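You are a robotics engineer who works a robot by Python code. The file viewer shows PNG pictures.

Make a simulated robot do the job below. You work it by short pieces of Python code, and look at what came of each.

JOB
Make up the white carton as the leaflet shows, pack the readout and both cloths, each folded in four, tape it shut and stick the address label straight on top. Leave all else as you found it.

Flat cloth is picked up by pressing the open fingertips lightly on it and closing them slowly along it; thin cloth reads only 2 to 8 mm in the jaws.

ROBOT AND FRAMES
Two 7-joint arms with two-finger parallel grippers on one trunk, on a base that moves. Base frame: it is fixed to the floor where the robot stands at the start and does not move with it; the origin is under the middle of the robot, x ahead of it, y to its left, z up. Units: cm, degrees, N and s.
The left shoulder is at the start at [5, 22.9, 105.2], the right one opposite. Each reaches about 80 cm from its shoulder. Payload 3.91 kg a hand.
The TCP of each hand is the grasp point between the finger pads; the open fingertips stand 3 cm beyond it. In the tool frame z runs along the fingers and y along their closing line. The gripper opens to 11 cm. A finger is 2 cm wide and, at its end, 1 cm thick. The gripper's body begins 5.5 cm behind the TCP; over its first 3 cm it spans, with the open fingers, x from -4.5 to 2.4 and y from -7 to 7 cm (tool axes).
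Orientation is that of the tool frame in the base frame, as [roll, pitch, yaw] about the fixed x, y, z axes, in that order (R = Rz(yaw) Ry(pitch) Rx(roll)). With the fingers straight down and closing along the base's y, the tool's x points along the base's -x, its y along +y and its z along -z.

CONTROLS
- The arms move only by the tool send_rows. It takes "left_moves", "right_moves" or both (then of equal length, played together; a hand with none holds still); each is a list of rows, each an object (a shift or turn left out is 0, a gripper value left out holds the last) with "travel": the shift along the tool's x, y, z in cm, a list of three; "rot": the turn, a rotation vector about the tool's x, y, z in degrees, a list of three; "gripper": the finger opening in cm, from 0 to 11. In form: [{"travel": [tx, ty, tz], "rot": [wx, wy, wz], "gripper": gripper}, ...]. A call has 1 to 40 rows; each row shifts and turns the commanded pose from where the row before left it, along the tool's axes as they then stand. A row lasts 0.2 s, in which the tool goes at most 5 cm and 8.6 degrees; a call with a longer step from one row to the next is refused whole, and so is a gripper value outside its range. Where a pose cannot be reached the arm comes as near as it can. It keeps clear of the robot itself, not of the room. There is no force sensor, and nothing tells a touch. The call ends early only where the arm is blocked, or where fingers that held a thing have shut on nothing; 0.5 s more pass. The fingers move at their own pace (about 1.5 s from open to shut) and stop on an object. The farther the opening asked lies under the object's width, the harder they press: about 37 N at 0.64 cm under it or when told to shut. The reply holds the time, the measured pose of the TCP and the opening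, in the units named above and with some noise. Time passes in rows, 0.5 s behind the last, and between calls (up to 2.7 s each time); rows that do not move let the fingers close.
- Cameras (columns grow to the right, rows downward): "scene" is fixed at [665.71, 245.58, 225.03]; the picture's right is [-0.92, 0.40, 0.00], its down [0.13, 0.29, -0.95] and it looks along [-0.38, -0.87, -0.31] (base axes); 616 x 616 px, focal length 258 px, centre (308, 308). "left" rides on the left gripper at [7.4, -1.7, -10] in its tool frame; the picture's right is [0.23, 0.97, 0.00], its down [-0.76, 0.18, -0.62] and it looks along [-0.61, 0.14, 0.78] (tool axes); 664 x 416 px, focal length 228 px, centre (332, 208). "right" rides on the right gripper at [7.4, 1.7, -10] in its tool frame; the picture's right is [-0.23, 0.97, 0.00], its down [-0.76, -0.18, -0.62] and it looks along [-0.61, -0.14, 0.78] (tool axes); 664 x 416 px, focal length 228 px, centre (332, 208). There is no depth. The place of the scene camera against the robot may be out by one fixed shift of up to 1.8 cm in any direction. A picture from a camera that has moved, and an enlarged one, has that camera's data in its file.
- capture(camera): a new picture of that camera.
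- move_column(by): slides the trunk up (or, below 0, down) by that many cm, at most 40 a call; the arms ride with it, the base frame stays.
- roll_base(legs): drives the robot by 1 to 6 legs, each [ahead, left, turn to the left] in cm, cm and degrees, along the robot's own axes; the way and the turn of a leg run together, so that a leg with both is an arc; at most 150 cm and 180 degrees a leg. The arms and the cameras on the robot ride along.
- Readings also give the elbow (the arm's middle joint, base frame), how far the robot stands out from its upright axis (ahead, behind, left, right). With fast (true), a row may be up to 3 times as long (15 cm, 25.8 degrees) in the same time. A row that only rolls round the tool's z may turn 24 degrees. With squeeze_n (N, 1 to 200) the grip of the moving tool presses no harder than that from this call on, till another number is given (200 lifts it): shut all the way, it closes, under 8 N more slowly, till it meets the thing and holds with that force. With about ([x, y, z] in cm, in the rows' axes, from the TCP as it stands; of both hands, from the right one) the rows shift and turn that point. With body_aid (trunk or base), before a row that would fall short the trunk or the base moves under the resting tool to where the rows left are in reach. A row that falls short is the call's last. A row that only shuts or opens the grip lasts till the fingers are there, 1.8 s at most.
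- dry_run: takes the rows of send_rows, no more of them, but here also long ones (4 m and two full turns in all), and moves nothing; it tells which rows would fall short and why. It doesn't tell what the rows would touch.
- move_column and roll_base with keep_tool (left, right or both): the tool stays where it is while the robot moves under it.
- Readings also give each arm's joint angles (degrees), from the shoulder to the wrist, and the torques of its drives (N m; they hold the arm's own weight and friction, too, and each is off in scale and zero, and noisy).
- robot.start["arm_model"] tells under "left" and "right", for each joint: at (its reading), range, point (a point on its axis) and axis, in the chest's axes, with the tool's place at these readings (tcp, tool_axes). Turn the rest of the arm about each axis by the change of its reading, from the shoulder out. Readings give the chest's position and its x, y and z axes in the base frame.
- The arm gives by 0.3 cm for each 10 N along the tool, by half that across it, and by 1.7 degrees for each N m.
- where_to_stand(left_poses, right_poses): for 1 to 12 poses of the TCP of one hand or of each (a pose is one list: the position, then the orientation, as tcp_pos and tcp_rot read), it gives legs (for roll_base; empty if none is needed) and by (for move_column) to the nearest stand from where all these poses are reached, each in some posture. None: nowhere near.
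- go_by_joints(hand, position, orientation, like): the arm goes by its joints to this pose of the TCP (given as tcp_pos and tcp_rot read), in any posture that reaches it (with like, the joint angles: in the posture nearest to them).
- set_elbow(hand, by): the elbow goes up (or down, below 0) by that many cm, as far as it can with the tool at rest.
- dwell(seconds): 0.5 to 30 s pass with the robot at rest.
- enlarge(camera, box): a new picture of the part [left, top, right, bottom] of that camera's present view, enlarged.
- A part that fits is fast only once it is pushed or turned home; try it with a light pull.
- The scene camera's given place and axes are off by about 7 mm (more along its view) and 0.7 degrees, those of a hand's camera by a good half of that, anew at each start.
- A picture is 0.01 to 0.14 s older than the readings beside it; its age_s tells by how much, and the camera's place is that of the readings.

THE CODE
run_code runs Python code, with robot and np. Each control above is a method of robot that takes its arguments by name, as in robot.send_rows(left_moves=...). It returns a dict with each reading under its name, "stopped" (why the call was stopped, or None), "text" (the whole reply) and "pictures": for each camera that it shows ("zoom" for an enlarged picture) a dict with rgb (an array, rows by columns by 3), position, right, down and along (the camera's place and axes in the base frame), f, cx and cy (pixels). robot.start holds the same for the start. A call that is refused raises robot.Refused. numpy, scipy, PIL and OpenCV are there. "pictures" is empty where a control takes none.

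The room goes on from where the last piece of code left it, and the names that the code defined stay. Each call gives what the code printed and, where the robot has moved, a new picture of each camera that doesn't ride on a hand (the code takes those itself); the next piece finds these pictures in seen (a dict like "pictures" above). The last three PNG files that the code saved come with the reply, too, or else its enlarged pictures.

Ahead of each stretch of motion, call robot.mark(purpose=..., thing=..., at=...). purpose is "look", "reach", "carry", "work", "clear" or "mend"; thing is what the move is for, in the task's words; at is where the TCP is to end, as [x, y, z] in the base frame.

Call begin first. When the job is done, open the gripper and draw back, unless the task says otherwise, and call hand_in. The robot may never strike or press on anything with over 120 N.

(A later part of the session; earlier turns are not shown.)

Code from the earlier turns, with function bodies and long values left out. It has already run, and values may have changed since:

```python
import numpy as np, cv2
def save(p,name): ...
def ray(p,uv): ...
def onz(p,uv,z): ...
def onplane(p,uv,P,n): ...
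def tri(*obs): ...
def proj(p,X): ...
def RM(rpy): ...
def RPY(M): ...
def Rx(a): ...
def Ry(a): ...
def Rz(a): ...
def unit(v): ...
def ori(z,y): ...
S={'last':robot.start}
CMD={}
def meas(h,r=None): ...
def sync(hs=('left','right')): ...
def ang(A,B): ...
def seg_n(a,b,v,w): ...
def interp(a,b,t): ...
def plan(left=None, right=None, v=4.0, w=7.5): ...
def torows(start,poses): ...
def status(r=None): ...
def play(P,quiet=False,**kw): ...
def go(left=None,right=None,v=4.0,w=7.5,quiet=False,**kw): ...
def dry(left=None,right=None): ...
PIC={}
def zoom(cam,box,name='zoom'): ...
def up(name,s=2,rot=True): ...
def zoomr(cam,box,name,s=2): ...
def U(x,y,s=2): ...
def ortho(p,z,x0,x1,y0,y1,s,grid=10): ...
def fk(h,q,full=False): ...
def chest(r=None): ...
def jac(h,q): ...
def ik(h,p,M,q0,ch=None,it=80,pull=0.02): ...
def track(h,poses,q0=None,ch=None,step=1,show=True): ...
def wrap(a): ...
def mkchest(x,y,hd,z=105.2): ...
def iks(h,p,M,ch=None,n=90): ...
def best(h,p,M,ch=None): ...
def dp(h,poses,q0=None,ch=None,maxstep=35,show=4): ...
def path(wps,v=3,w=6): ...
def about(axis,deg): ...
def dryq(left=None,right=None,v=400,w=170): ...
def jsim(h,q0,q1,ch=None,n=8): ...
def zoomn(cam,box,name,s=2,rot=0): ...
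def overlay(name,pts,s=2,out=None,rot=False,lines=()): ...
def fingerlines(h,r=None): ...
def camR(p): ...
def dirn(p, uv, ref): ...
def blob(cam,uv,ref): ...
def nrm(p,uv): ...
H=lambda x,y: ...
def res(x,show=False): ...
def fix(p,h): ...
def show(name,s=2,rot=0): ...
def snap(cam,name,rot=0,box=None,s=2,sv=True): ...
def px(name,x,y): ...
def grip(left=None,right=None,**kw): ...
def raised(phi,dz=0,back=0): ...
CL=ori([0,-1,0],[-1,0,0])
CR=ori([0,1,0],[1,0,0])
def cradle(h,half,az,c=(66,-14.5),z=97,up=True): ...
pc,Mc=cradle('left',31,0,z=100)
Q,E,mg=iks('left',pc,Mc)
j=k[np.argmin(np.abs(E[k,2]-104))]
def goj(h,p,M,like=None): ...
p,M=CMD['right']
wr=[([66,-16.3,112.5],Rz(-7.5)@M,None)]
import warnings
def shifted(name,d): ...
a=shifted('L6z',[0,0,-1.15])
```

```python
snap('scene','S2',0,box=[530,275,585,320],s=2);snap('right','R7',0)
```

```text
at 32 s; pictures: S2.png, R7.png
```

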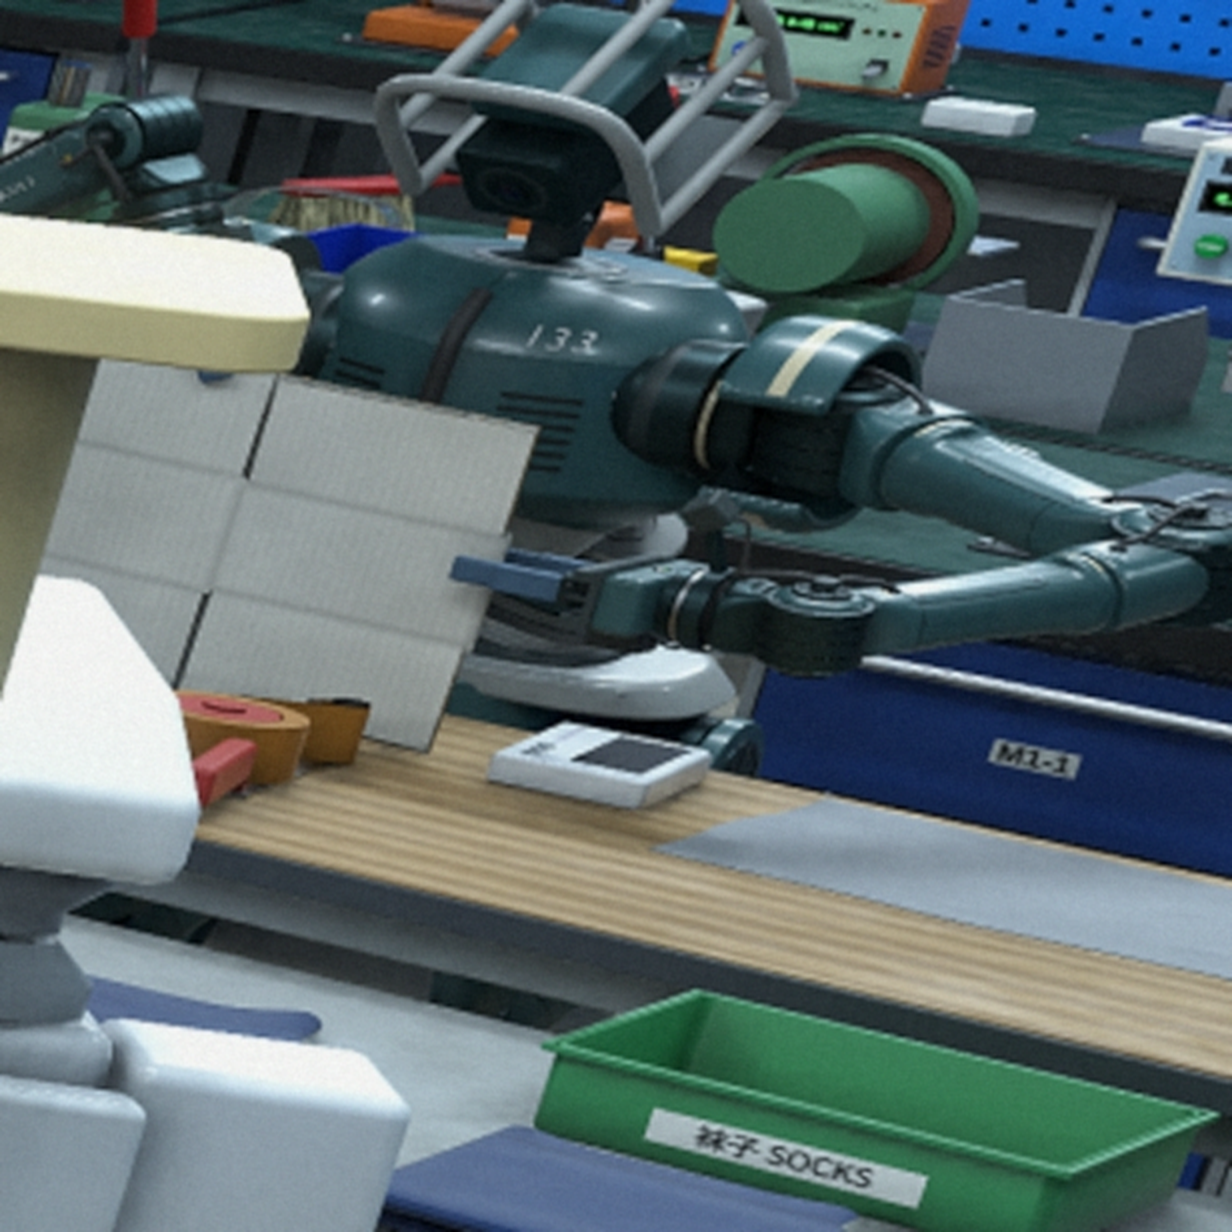

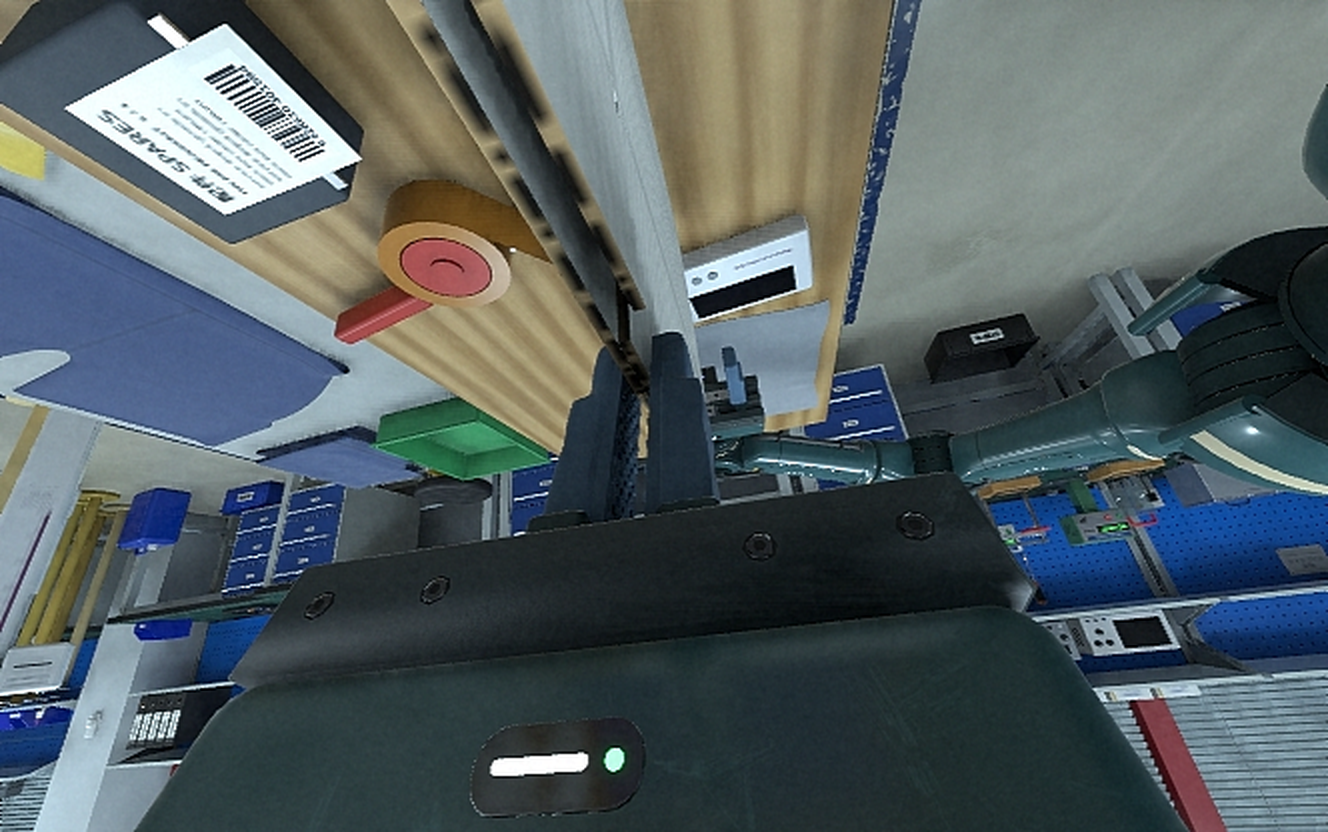

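```python
def sc_plane(name,q,ref3d,refq,P,n):
    p,uv=px(name,*q);_,uv0=px(name,*refq);d=proj(p,ref3d)-np.array(uv0)
    return onplane(p,np.array(uv)+d,P,n)
pL,ML=meas('left');tipc=pL+ML@[0,-3.0,3];print(tipc,proj(PIC['S2'],tipc)*2)
for nm,q in dict(topleft=(539,427),walltop=(510,536),wallbot=(470,648),botleft=(428,751),slottop=(276,377),slotend=(247,478),slot2=(207,593),crease_r=(80,443)).items():
    print(nm,sc_plane('S2',q,tipc,(455,568),[65.9,0,0],[1,0,0]))
print('roller top',sc_plane('S2',(352,702),tipc,(455,568),[74.5,0,0],[1,0,0]),'bottom',sc_plane('S2',(340,762),tipc,(455,568),[74.5,0,0],[1,0,0]))
```

```text
[68.7   5.   97.25] [482.34 578.36]
topleft [ 65.9    6.47 109.25]
walltop [ 65.9    6.76 100.1 ]
wallbot [65.9   6.41 90.41]
botleft [65.9   5.75 81.29]
slottop [ 65.9  -11.57 109.44]
slotend [ 65.9  -11.53 100.65]
slot2 [ 65.9  -11.97  90.39]
crease_r [ 65.9  -23.75 100.86]
roller top [74.5   3.39 85.95] bottom [74.5   3.78 80.85]
at 32 s; pictures: none, as the robot has not moved
```

```python
go([([65.7,1.2,95.6],CL,2.6,2.0)],quiet=True)
grip(left=0,squeeze_n=10)
snap('left','L8',0)
CRb=CR@Rz(180)
pR,MR=CMD['right']
wr=[([66,-19,117],MR,None),([66,-38,112],Rx(30)@MR,None),([66,-46,97],CRb,None),([66,-33,95.3],CRb,None),([66,-26,95.3],CRb,None)]
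dryq(None,wr)
```

```text
left [65.76  1.2  95.55] [130.2 -89.7 -39.8] open 0.92 | off cmd [ 0.06 -0.   -0.05] 0.5 | q [73.6, 61.3, -85.2, 95.2, -2.9, 55.8, -100.4] elbow [39.99, 35.19, 100.6]
right [ 66.01 -16.32 111.28] [179.9  29.7 -90.3] open 0.68 | off cmd [ 0.01 -0.02 -0.02] 0.4 | q [97.9, 21.4, -57.8, 81.3, 105.9, -98.4, -21.6] elbow [53.21, -46.51, 110.21]
t 35.2 base [18.7, -13.77, -0.1] chest [19.07, -13.95, 105.14] stopped None
DRY: every row is in reach
at 35 s; pictures: scene, L8.png
```

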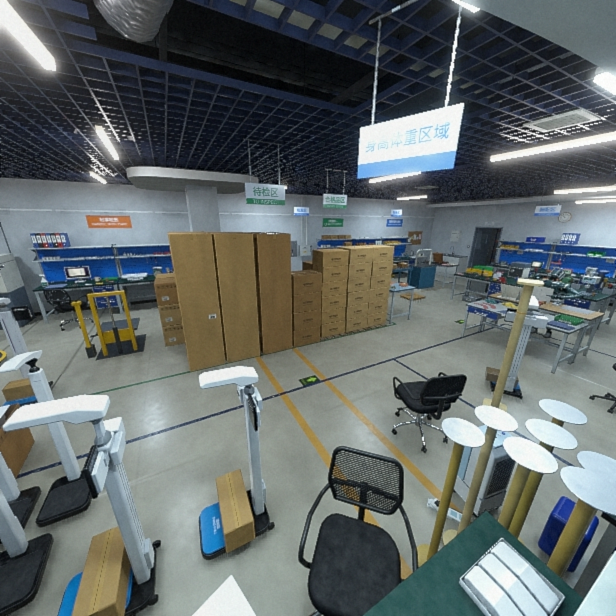

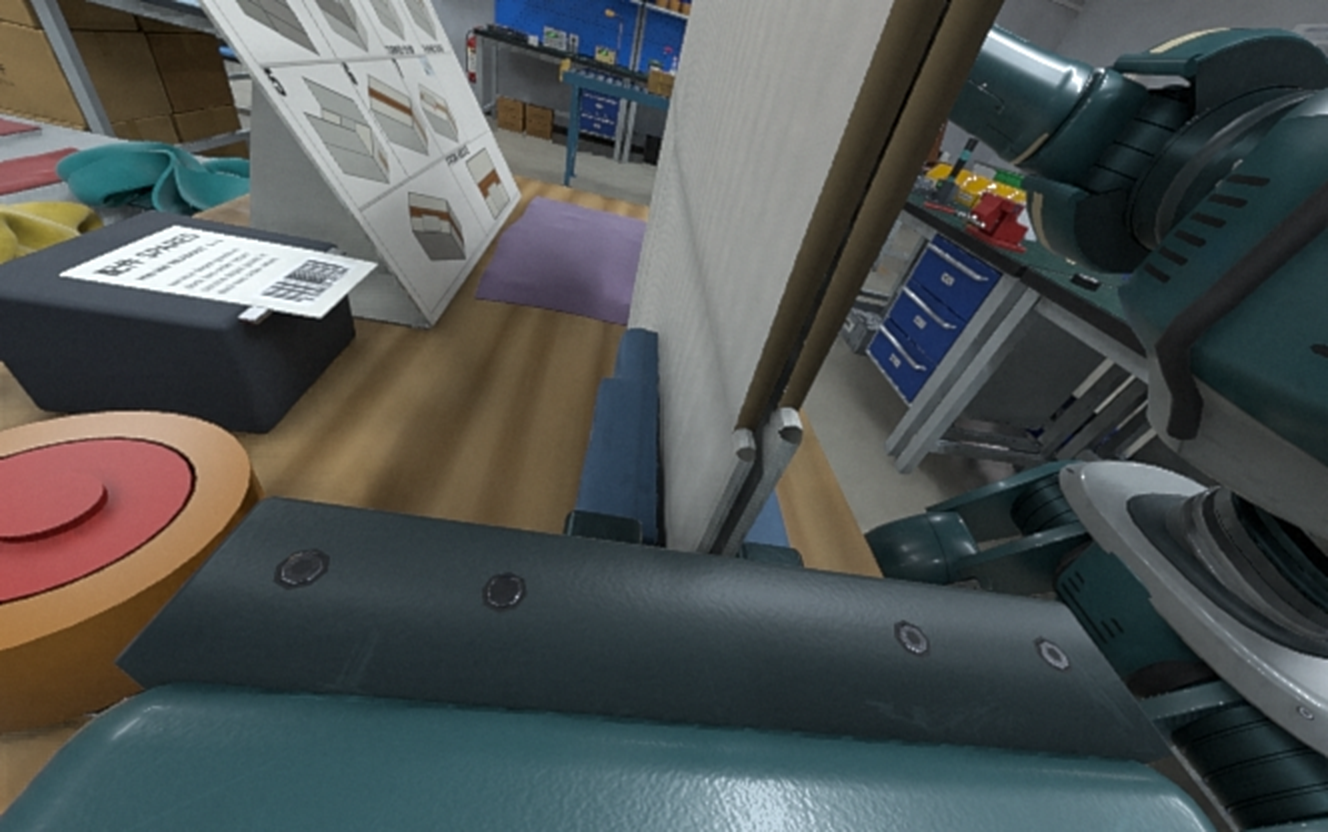

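```python
robot.mark(purpose='reach',thing='right end of the white carton',at=[66,-32.5,95.3])
wr=[(pR+[0,-0.2,0.3],MR,6.0,0.1),([66,-20,114.5],MR,None),([66,-36,112],Rx(25)@MR,None),([66,-42,103],Rx(50)@MR,None),([66,-39.5,95.6],CRb,None)]
go(None,wr)
snap('right','R8',180);snap('left','L9',0)
```

```text
left [65.75  1.2  95.53] [157.3 -89.3 -66.9] open 0.92 | off cmd [ 0.05 -0.   -0.07] 0.8 | q [73.8, 61.2, -85.4, 95.1, -3.3, 55.9, -100.1] elbow [40.01, 35.19, 100.68]
right [ 66.   -39.58  95.55] [ 21.8  89.9 111.7] open 5.94 | off cmd [ 0.   -0.08 -0.05] 0.1 | q [34.5, 53.8, -23.6, 83.7, 146.9, -81.2, -78.5] elbow [36.4, -61.39, 90.6]
t 39.9 base [18.7, -13.77, -0.1] chest [19.09, -13.97, 105.2] stopped None
at 40 s; pictures: scene, R8.png, L9.png
```

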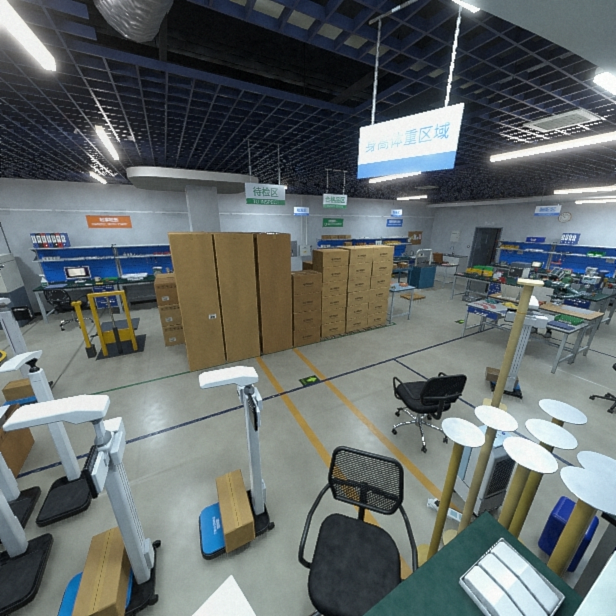

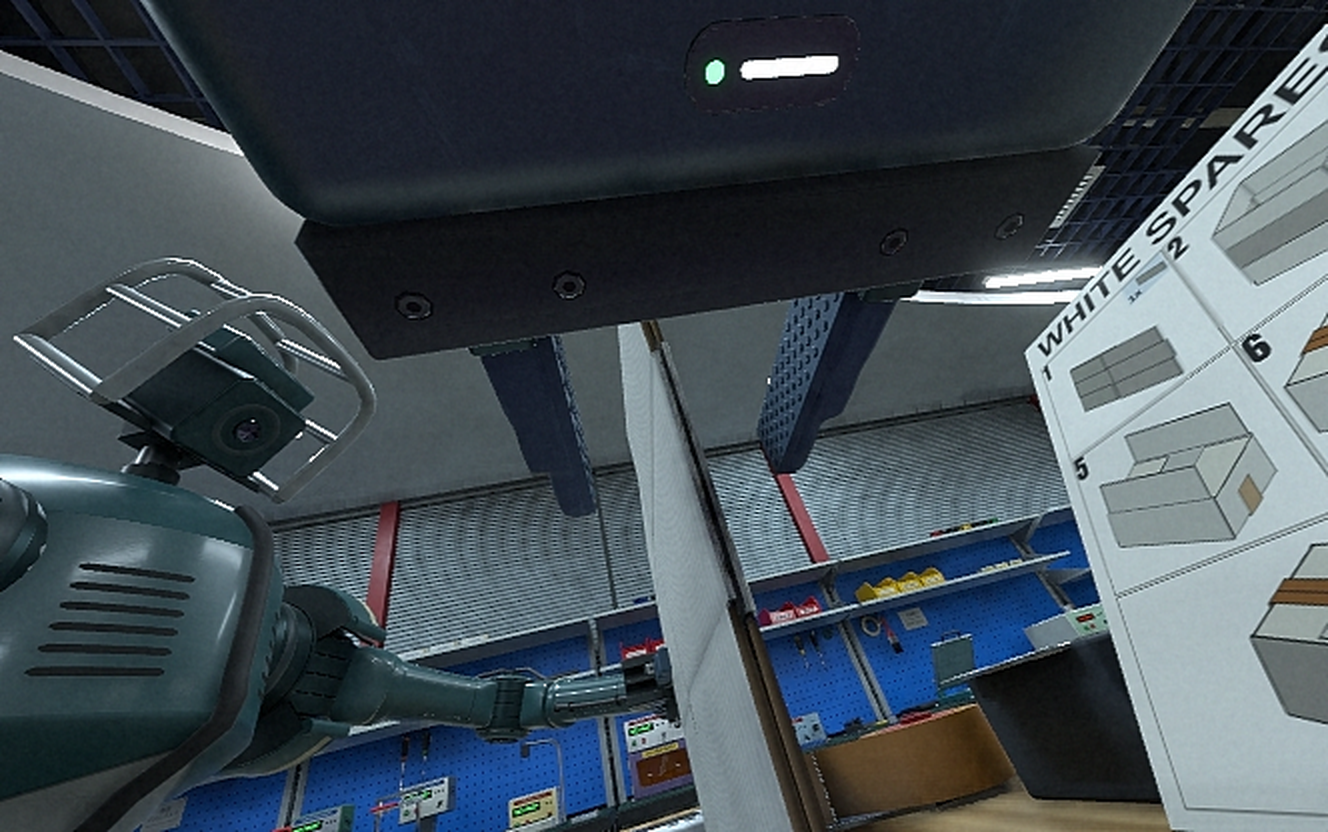

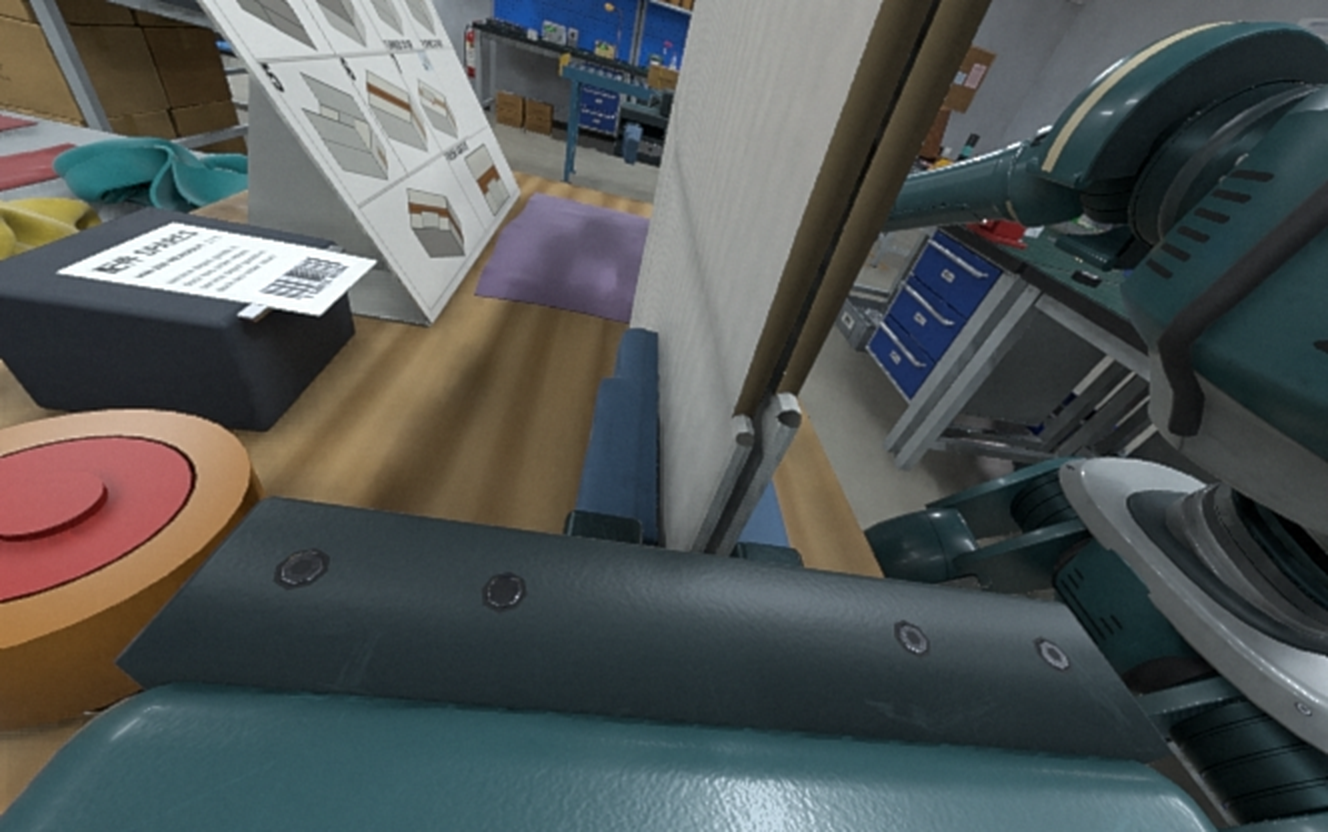

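```python
for y in(-37,-37.5,-38,-38.5):
    print(y,onplane(*px('R8',661,345),[0,y,0],[0,1,0]),onplane(*px('R8',738,603),[0,y,0],[0,1,0]))
print(tri(px('L7',708,298),px('L8',790,425)),tri(px('L7',690,311),px('L8',744,443)))
for y in(5.6,5.9,6.2): print(onplane(*px('L9',788,412),[0,y,0],[0,1,0]))
snap('scene','S3',0,box=[520,280,570,320],s=1.5)
print(S['last']['left_joint torques'],S['last']['right_joint torques'])
```

```text
-37 [ 66.59 -37.   101.23] [ 66.38 -37.    90.75]
-37.5 [ 66.47 -37.5  100.69] [ 66.27 -37.5   90.63]
-38 [ 66.35 -38.   100.16] [ 66.16 -38.    90.5 ]
-38.5 [ 66.23 -38.5   99.63] [ 66.05 -38.5   90.37]
(array([ 65.53,   6.54, 100.21]), [0.08, 0.08]) (array([65.87,  6.42, 99.73]), [0.08, 0.08])
[65.21  5.6  99.7 ]
[65.36  5.9  99.91]
[ 65.52   6.2  100.12]
[7.6, 1.54, 7.73, 1.3, 1.31, 0.34, 0.1] [10.18, 7.71, 4.84, 3.06, 0.79, 0.22, -0.02]
at 40 s; pictures: S3.png
```

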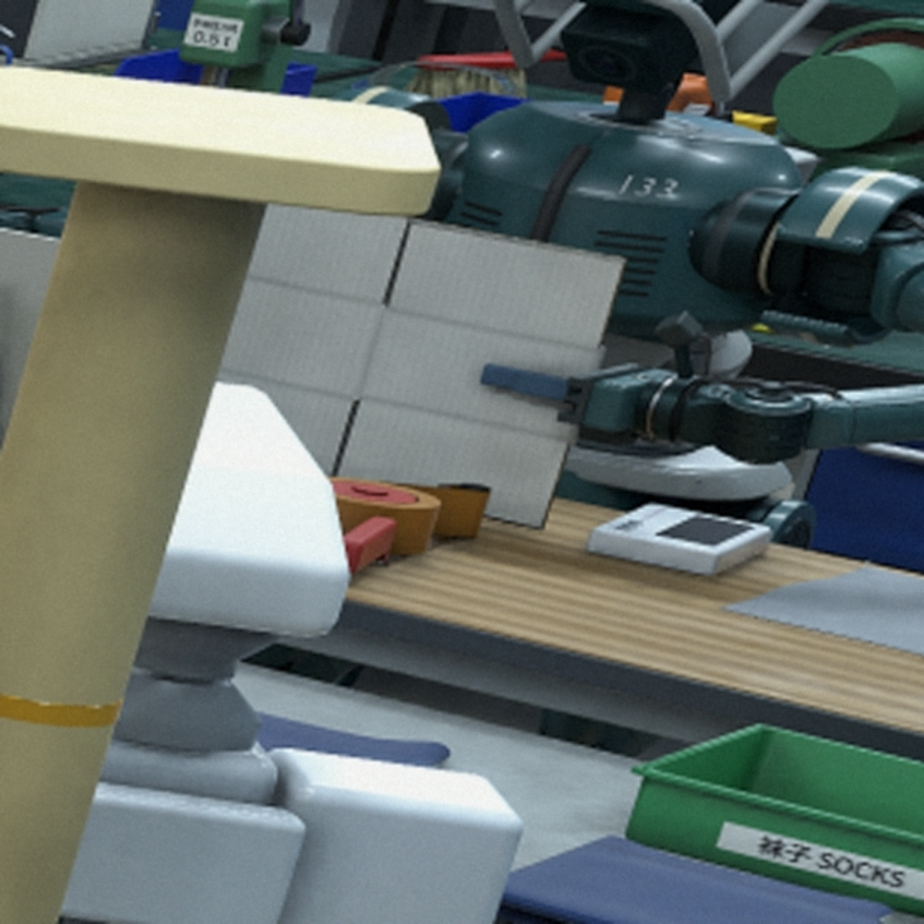

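```python
robot.mark(purpose='work',thing='white carton: press it open',at=[66.2,-28,95.4])
go(None,[([66.25,-33,95.4],CRb,4.0,2.0),([66.25,-31.5,95.4],CRb,None,0.5)])
print(S['last']['left_joint torques'],S['last']['right_joint torques'])
go([(None,None,4.0)],[([66.25,-31.1,95.4],CRb,None,0.1)])
print(S['last']['left_joint torques'],S['last']['right_joint torques'])
snap('right','R9',180);snap('left','L10',0)
```

```text
left [65.78  1.55 95.52] [153.8 -89.4 -63.4] open 0.92 | off cmd [ 0.08  0.35 -0.08] 0.7 | q [73.7, 61.5, -85.4, 94.8, -3.2, 56.4, -100.3] elbow [39.9, 35.2, 100.71]
right [ 66.28 -31.85  95.42] [ 2.8 89.7 92.5] open 4.11 | off cmd [ 0.03 -0.35  0.02] 0.4 | q [35.2, 47.5, -26.5, 91.5, 140.5, -70.8, -74.1] elbow [38.08, -59.09, 88.58]
t 41.5 base [18.7, -13.77, -0.1] chest [19.09, -13.96, 105.2] stopped None
[7.93, -0.87, 7.67, 2.51, 1.3, 0.25, 0.13] [9.85, 3.58, 3.45, 5.38, 0.67, 0.25, -0.05]
left [65.81  1.61 95.61] [102.4 -89.7 -12.2] open 4.03 | off cmd [0.11 0.41 0.01] 0.4 | q [73.4, 61.4, -85.1, 94.5, -2.8, 56.9, -100.5] elbow [39.9, 35.2, 100.71]
right [ 66.29 -31.54  95.37] [ 10.8  89.6 100.4] open 4.11 | off cmd [ 0.04 -0.44 -0.03] 0.6 | q [35.1, 47.2, -26.7, 91.7, 140.2, -70.4, -73.9] elbow [38.09, -59.0, 88.49]
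t 43.2 base [18.7, -13.77, -0.1] chest [19.09, -13.97, 105.2] stopped None
[8.21, -2.19, 6.84, 2.68, 0.73, 0.23, 0.2] [11.27, 2.63, 2.83, 5.3, 0.72, 0.19, -0.11]
at 43 s; pictures: scene, R9.png, L10.png
```

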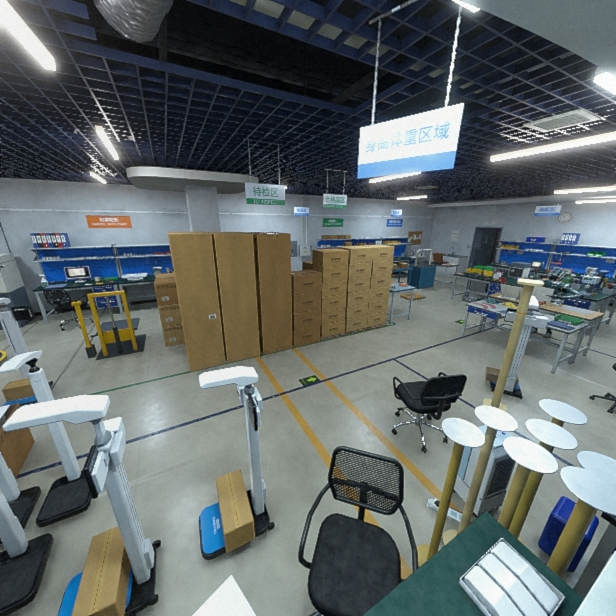

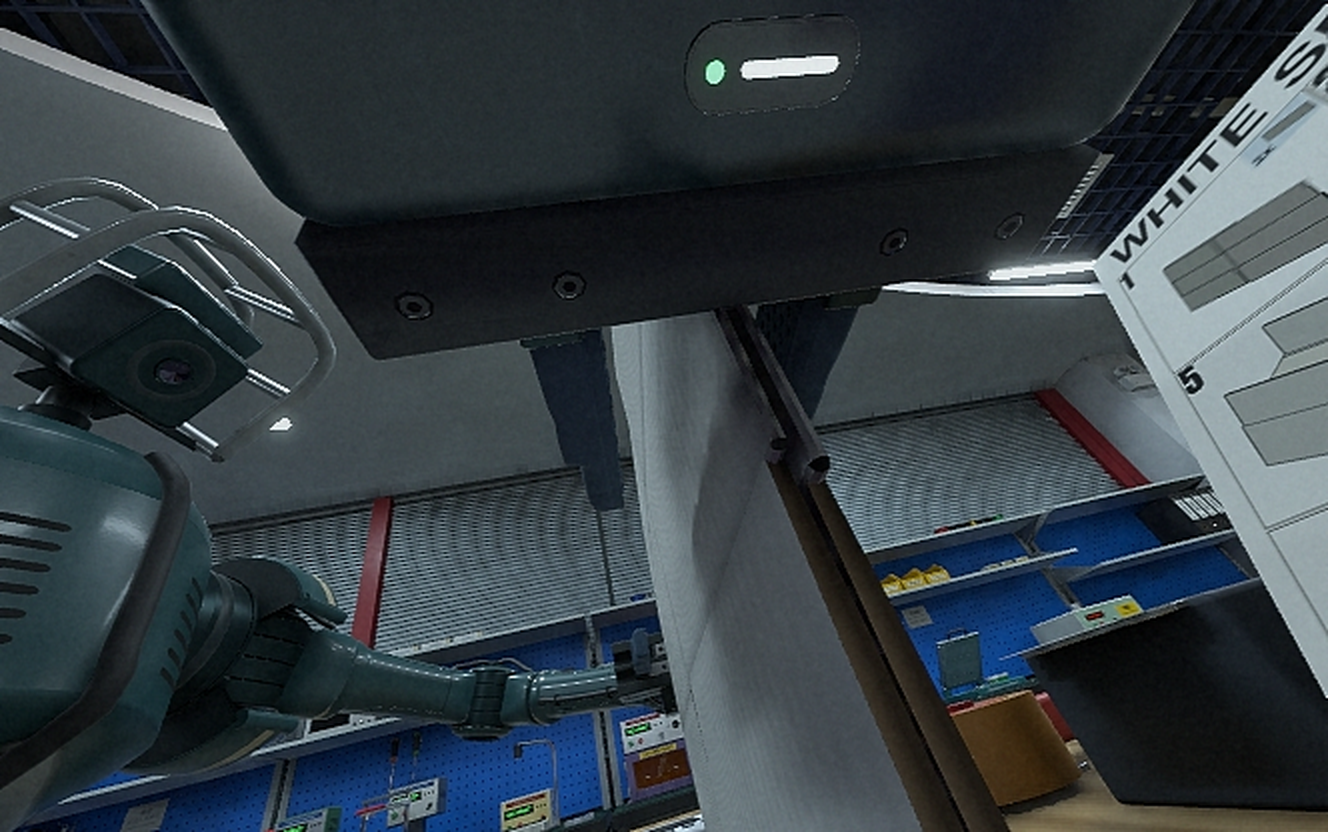

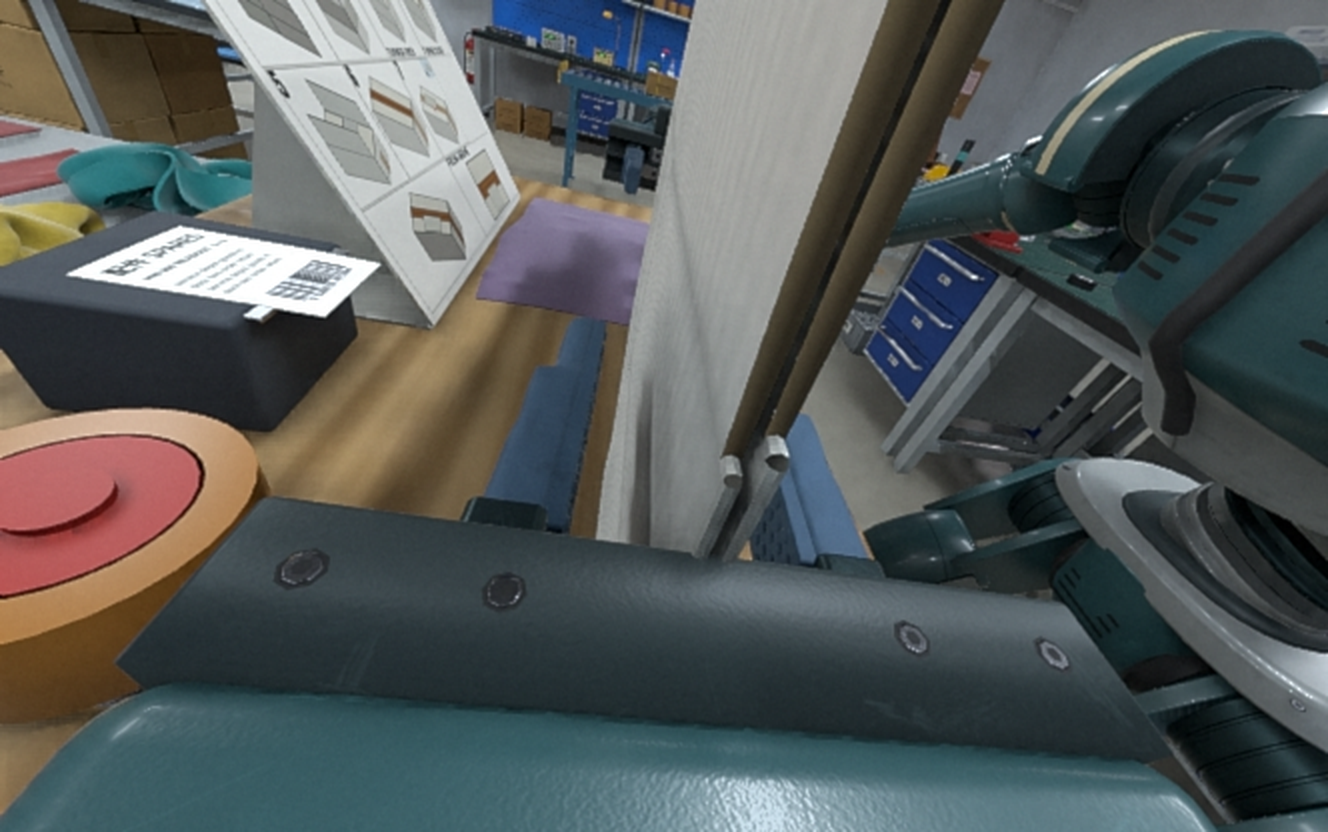

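```python
def palmpose(h,palm,yaw):
    M=Rz(yaw)@(CL if h=='left' else CRb);return np.array(palm,float)+5.5*M[:,2],M
wl=[(None,None,11.0),(*palmpose('left',[65.7,6.7,95.6],1),None),(*palmpose('left',[65.7,6.7,95.6],4),None)]
wr=[([66.25,-30.9,95.4],CRb,11.0,0.05),(*palmpose('right',[66.25,-35.4,95.4],1),None,0.25),(*palmpose('right',[66.25,-32.4,95.4],4),None,0.6)]
go(wl,wr)
print(S['last']['left_joint torques'],S['last']['right_joint torques'])
snap('right','R10',180);snap('left','L11',0);snap('scene','S4',0,box=[520,280,570,320],s=1.5)
```

```text
left [66.1   1.27 95.57] [ 10.  -89.8  84.1] open 11.0 | off cmd [ 0.02  0.06 -0.03] 0.2 | q [72.2, 62.5, -84.3, 97.2, -2.1, 51.6, -101.6] elbow [39.4, 35.52, 100.51]
right [ 65.82 -27.06  95.37] [ 59.8  89.9 153.9] open 10.98 | off cmd [-0.05 -0.15 -0.03] 0.1 | q [38.8, 42.6, -31.4, 92.4, 137.8, -69.6, -72.4] elbow [40.19, -57.1, 88.01]
t 47.5 base [18.7, -13.77, -0.1] chest [19.1, -13.97, 105.29] stopped None
[7.32, 0.73, 6.58, 1.82, 0.65, 0.23, 0.12] [11.46, 2.87, 3.9, 4.04, 0.78, 0.29, -0.06]
at 48 s; pictures: scene, R10.png, L11.png, S4.png
```

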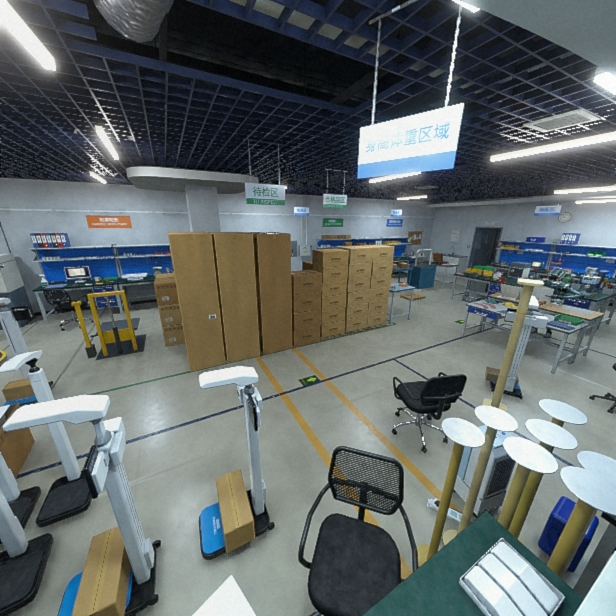

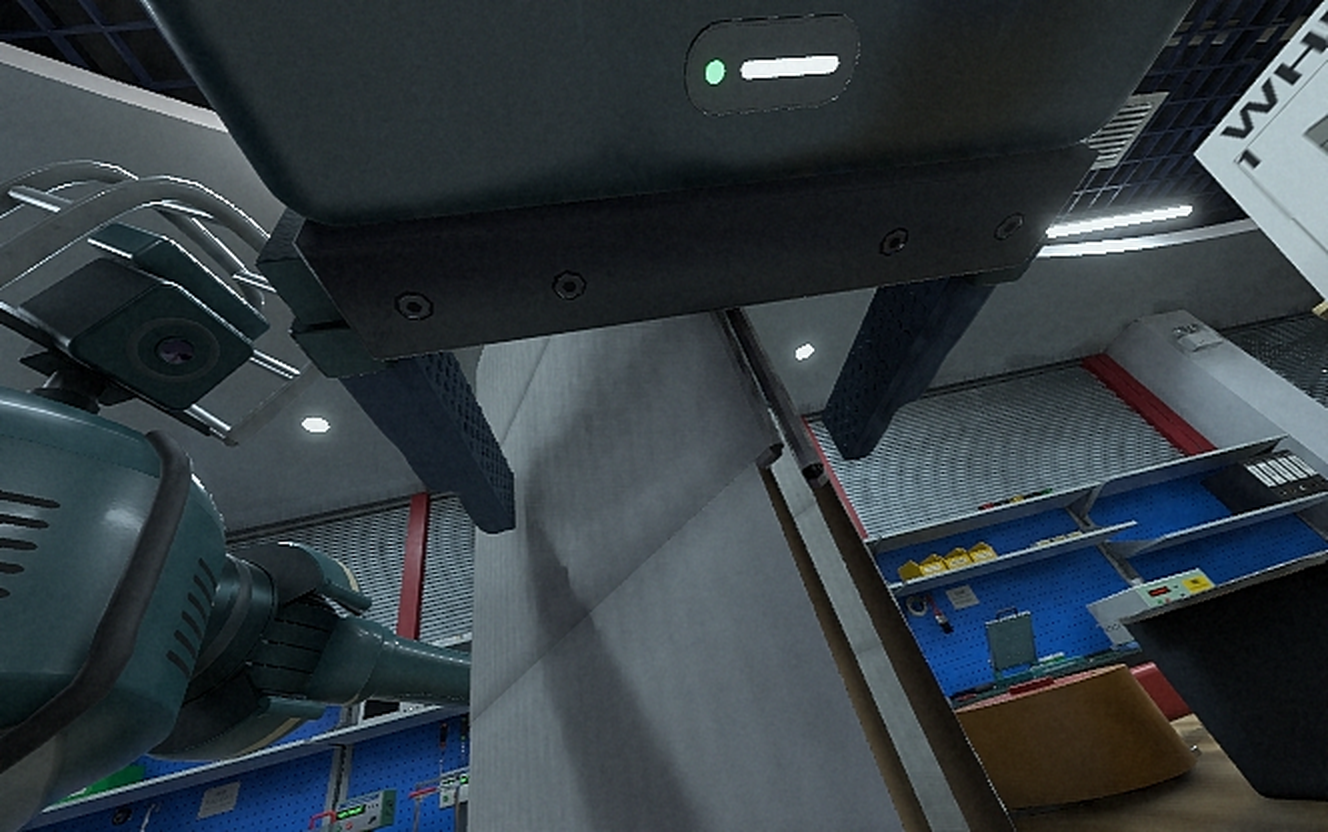

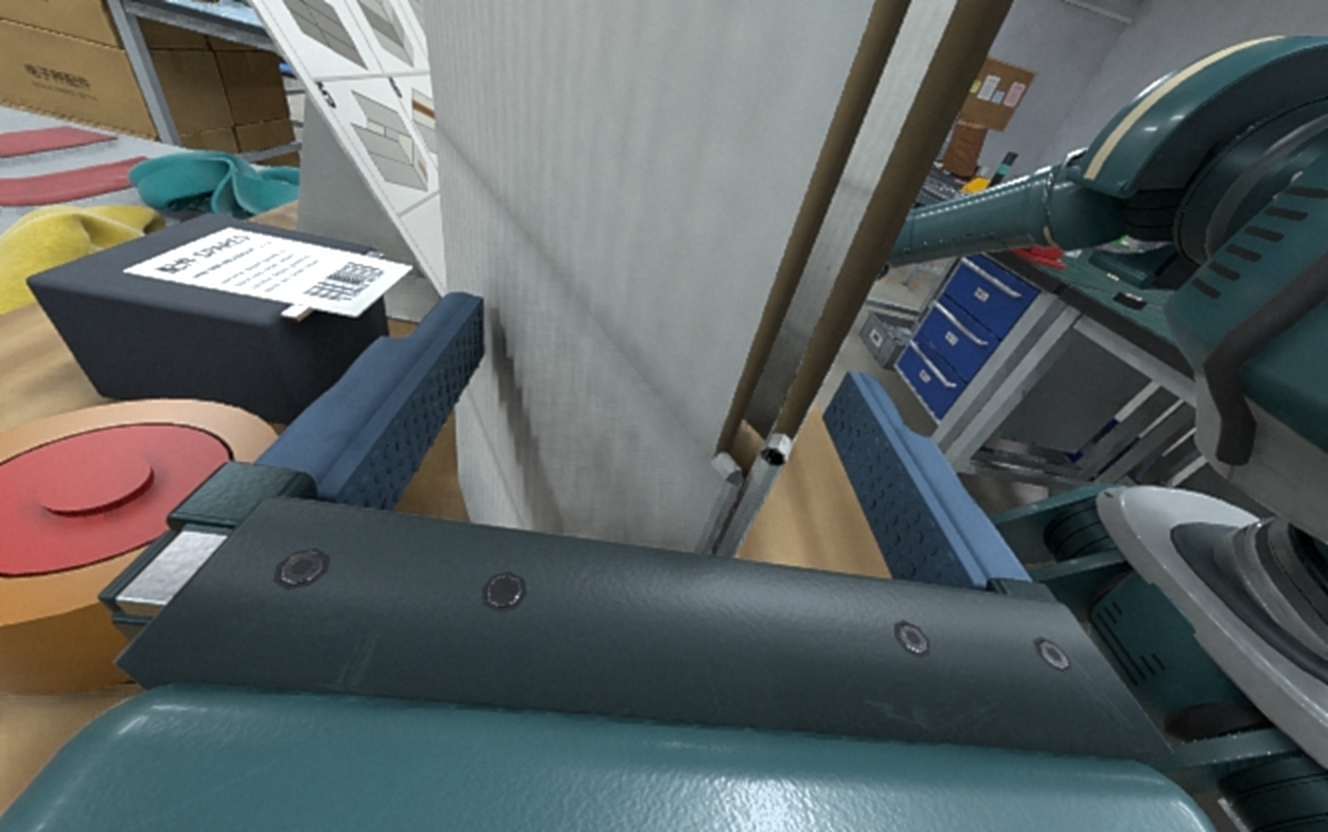

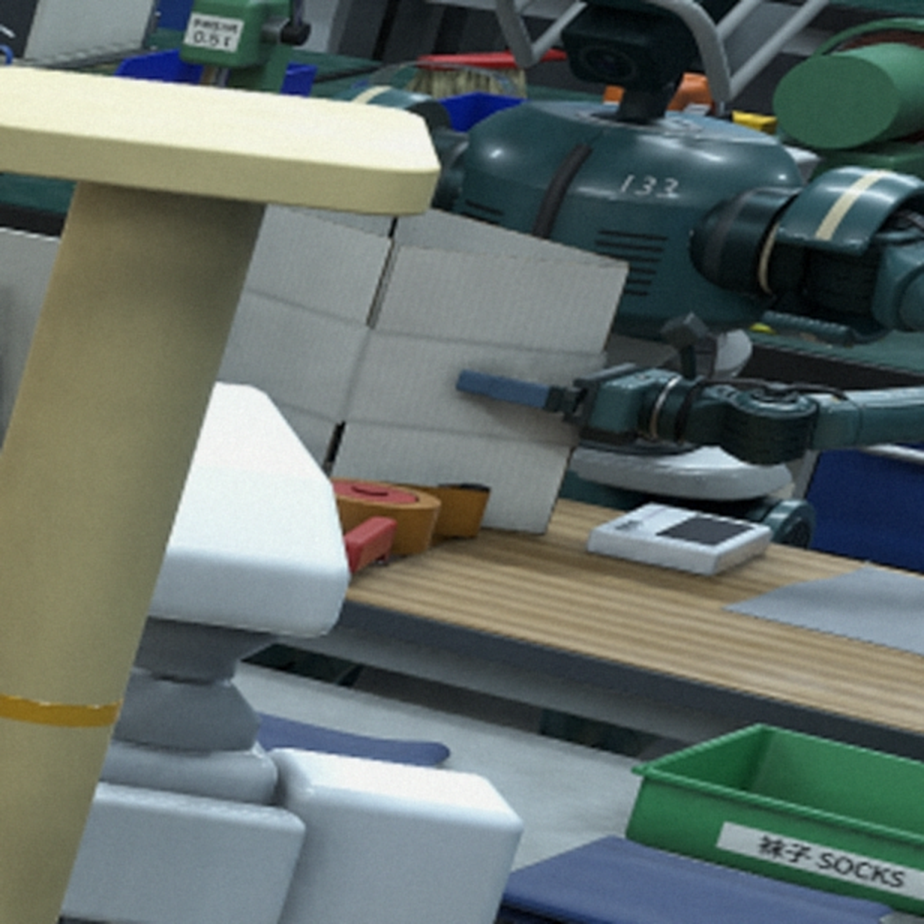

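```python
def tippose(h,tip,yaw):
    M=Rz(yaw)@(CL if h=='left' else CRb);return np.array(tip,float)-3*M[:,2],M
wl=[(*tippose('left',[66.0,3.0,95.3],4),None,2.0),(*tippose('left',[65.7,9.8,95.3],4),1.5,1.3)]
wr=[(*tippose('right',[66.0,-28.7,95.3],4),None,2.0),(*tippose('right',[66.25,-35.6,95.3],4),1.5,1.3)]
go(wl,wr)
snap('right','R11',180);snap('left','L12',0)
```

```text
left [65.54 12.81 95.29] [131.6 -89.6 -37.3] open 8.67 | off cmd [ 0.05  0.02 -0.01] 0.5 | q [70.8, 71.1, -83.3, 86.5, -1.5, 70.7, -102.3] elbow [35.31, 37.61, 101.7]
right [ 66.39 -38.7   95.37] [-175.4   89.9  -81.4] open 7.0 | off cmd [-0.07 -0.11  0.07] 0.1 | q [37.8, 50.0, -24.9, 79.9, 144.7, -86.2, -78.0] elbow [38.19, -59.99, 90.31]
t 49.8 base [18.7, -13.77, -0.1] chest [19.08, -13.96, 105.42] stopped None
at 50 s; pictures: scene, R11.png, L12.png
```

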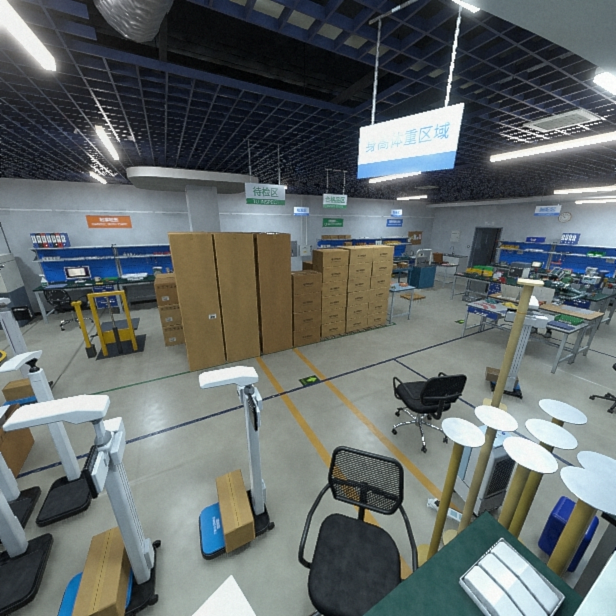

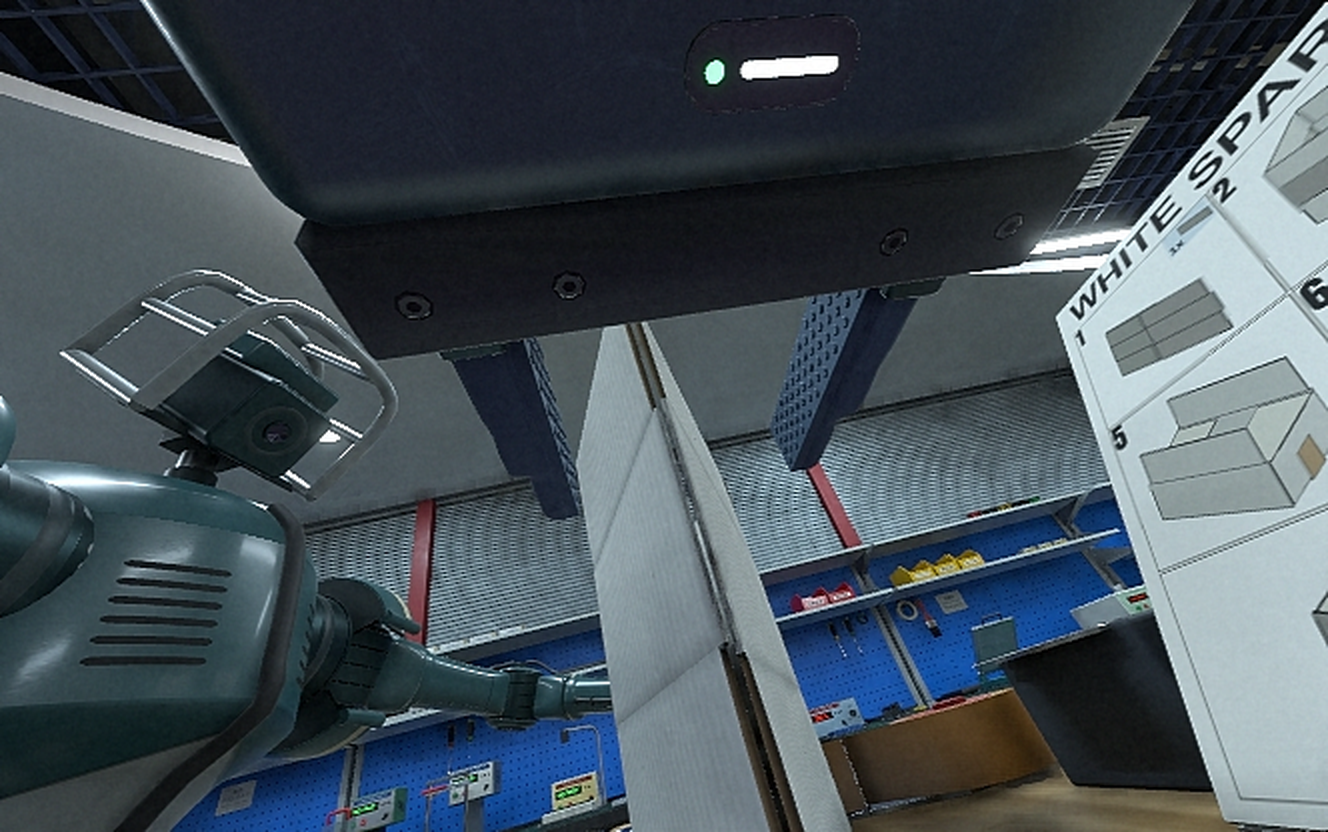

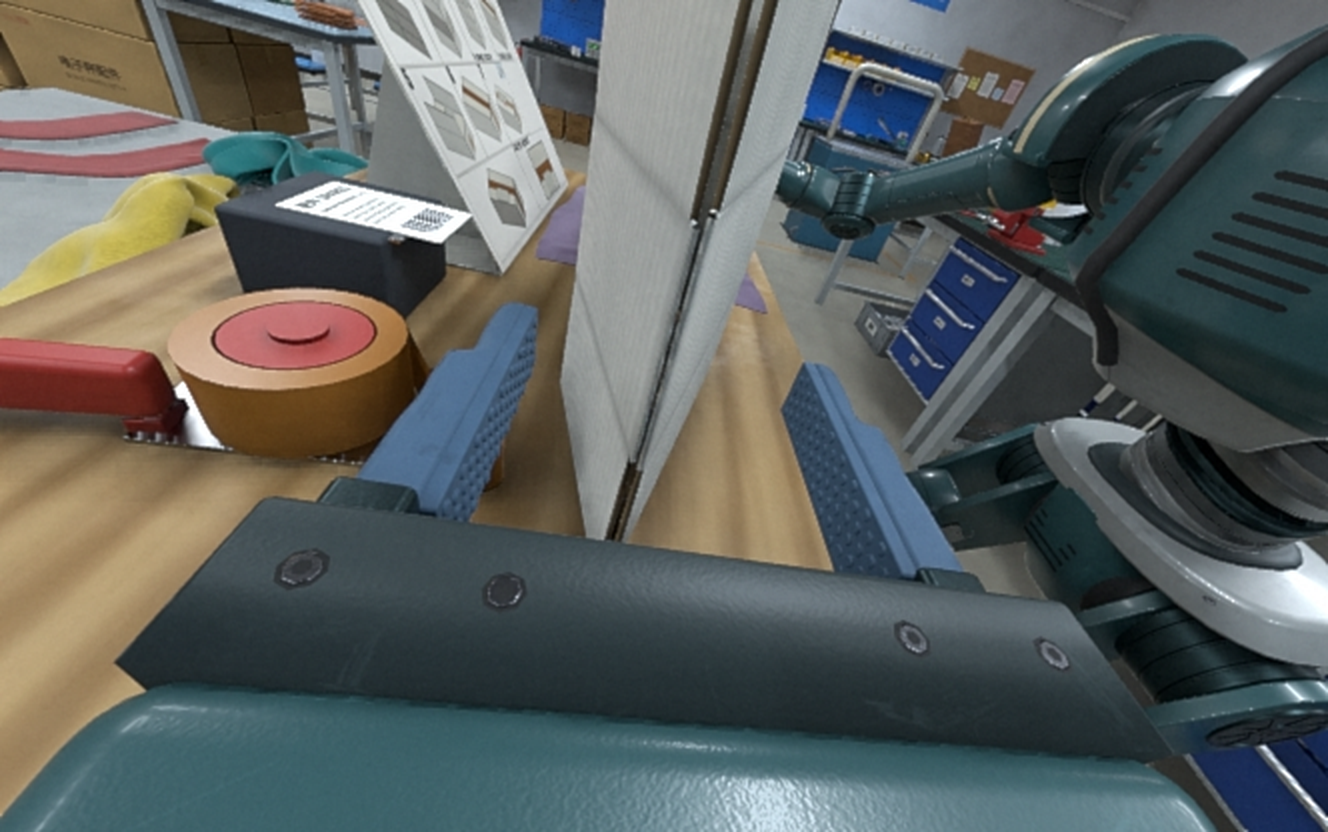

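```python
def vedge(name,qt,qb,hgt):
    o,d1=ray(*px(name,*qt));_,d2=ray(*px(name,*qb))
    a=d1/np.linalg.norm(d1[:2]);b=d2/np.linalg.norm(d2[:2]);s=hgt/(a[2]-b[2])
    return o+a*s,o+b*s
print(vedge('L12',(704,218),(633,463),9.8));print(vedge('R11',(659,405),(731,648),9.8))
print('D bottom',onz(*px('L12',561,384),80.8))
snap('right','R12',180);snap('left','L13',0)
print(vedge('L6z',(694,136),(592,550),9.8))
```

```text
(array([65.82,  8.65, 99.46]), array([66.05,  8.64, 89.66]))
(array([ 66.25, -33.85,  99.71]), array([ 66.31, -33.85,  89.91]))
D bottom [72.33 -7.56 80.8 ]
(array([ 65.61,   6.51, 101.13]), array([65.63,  6.5 , 91.33]))
at 53 s; pictures: R12.png, L13.png
```

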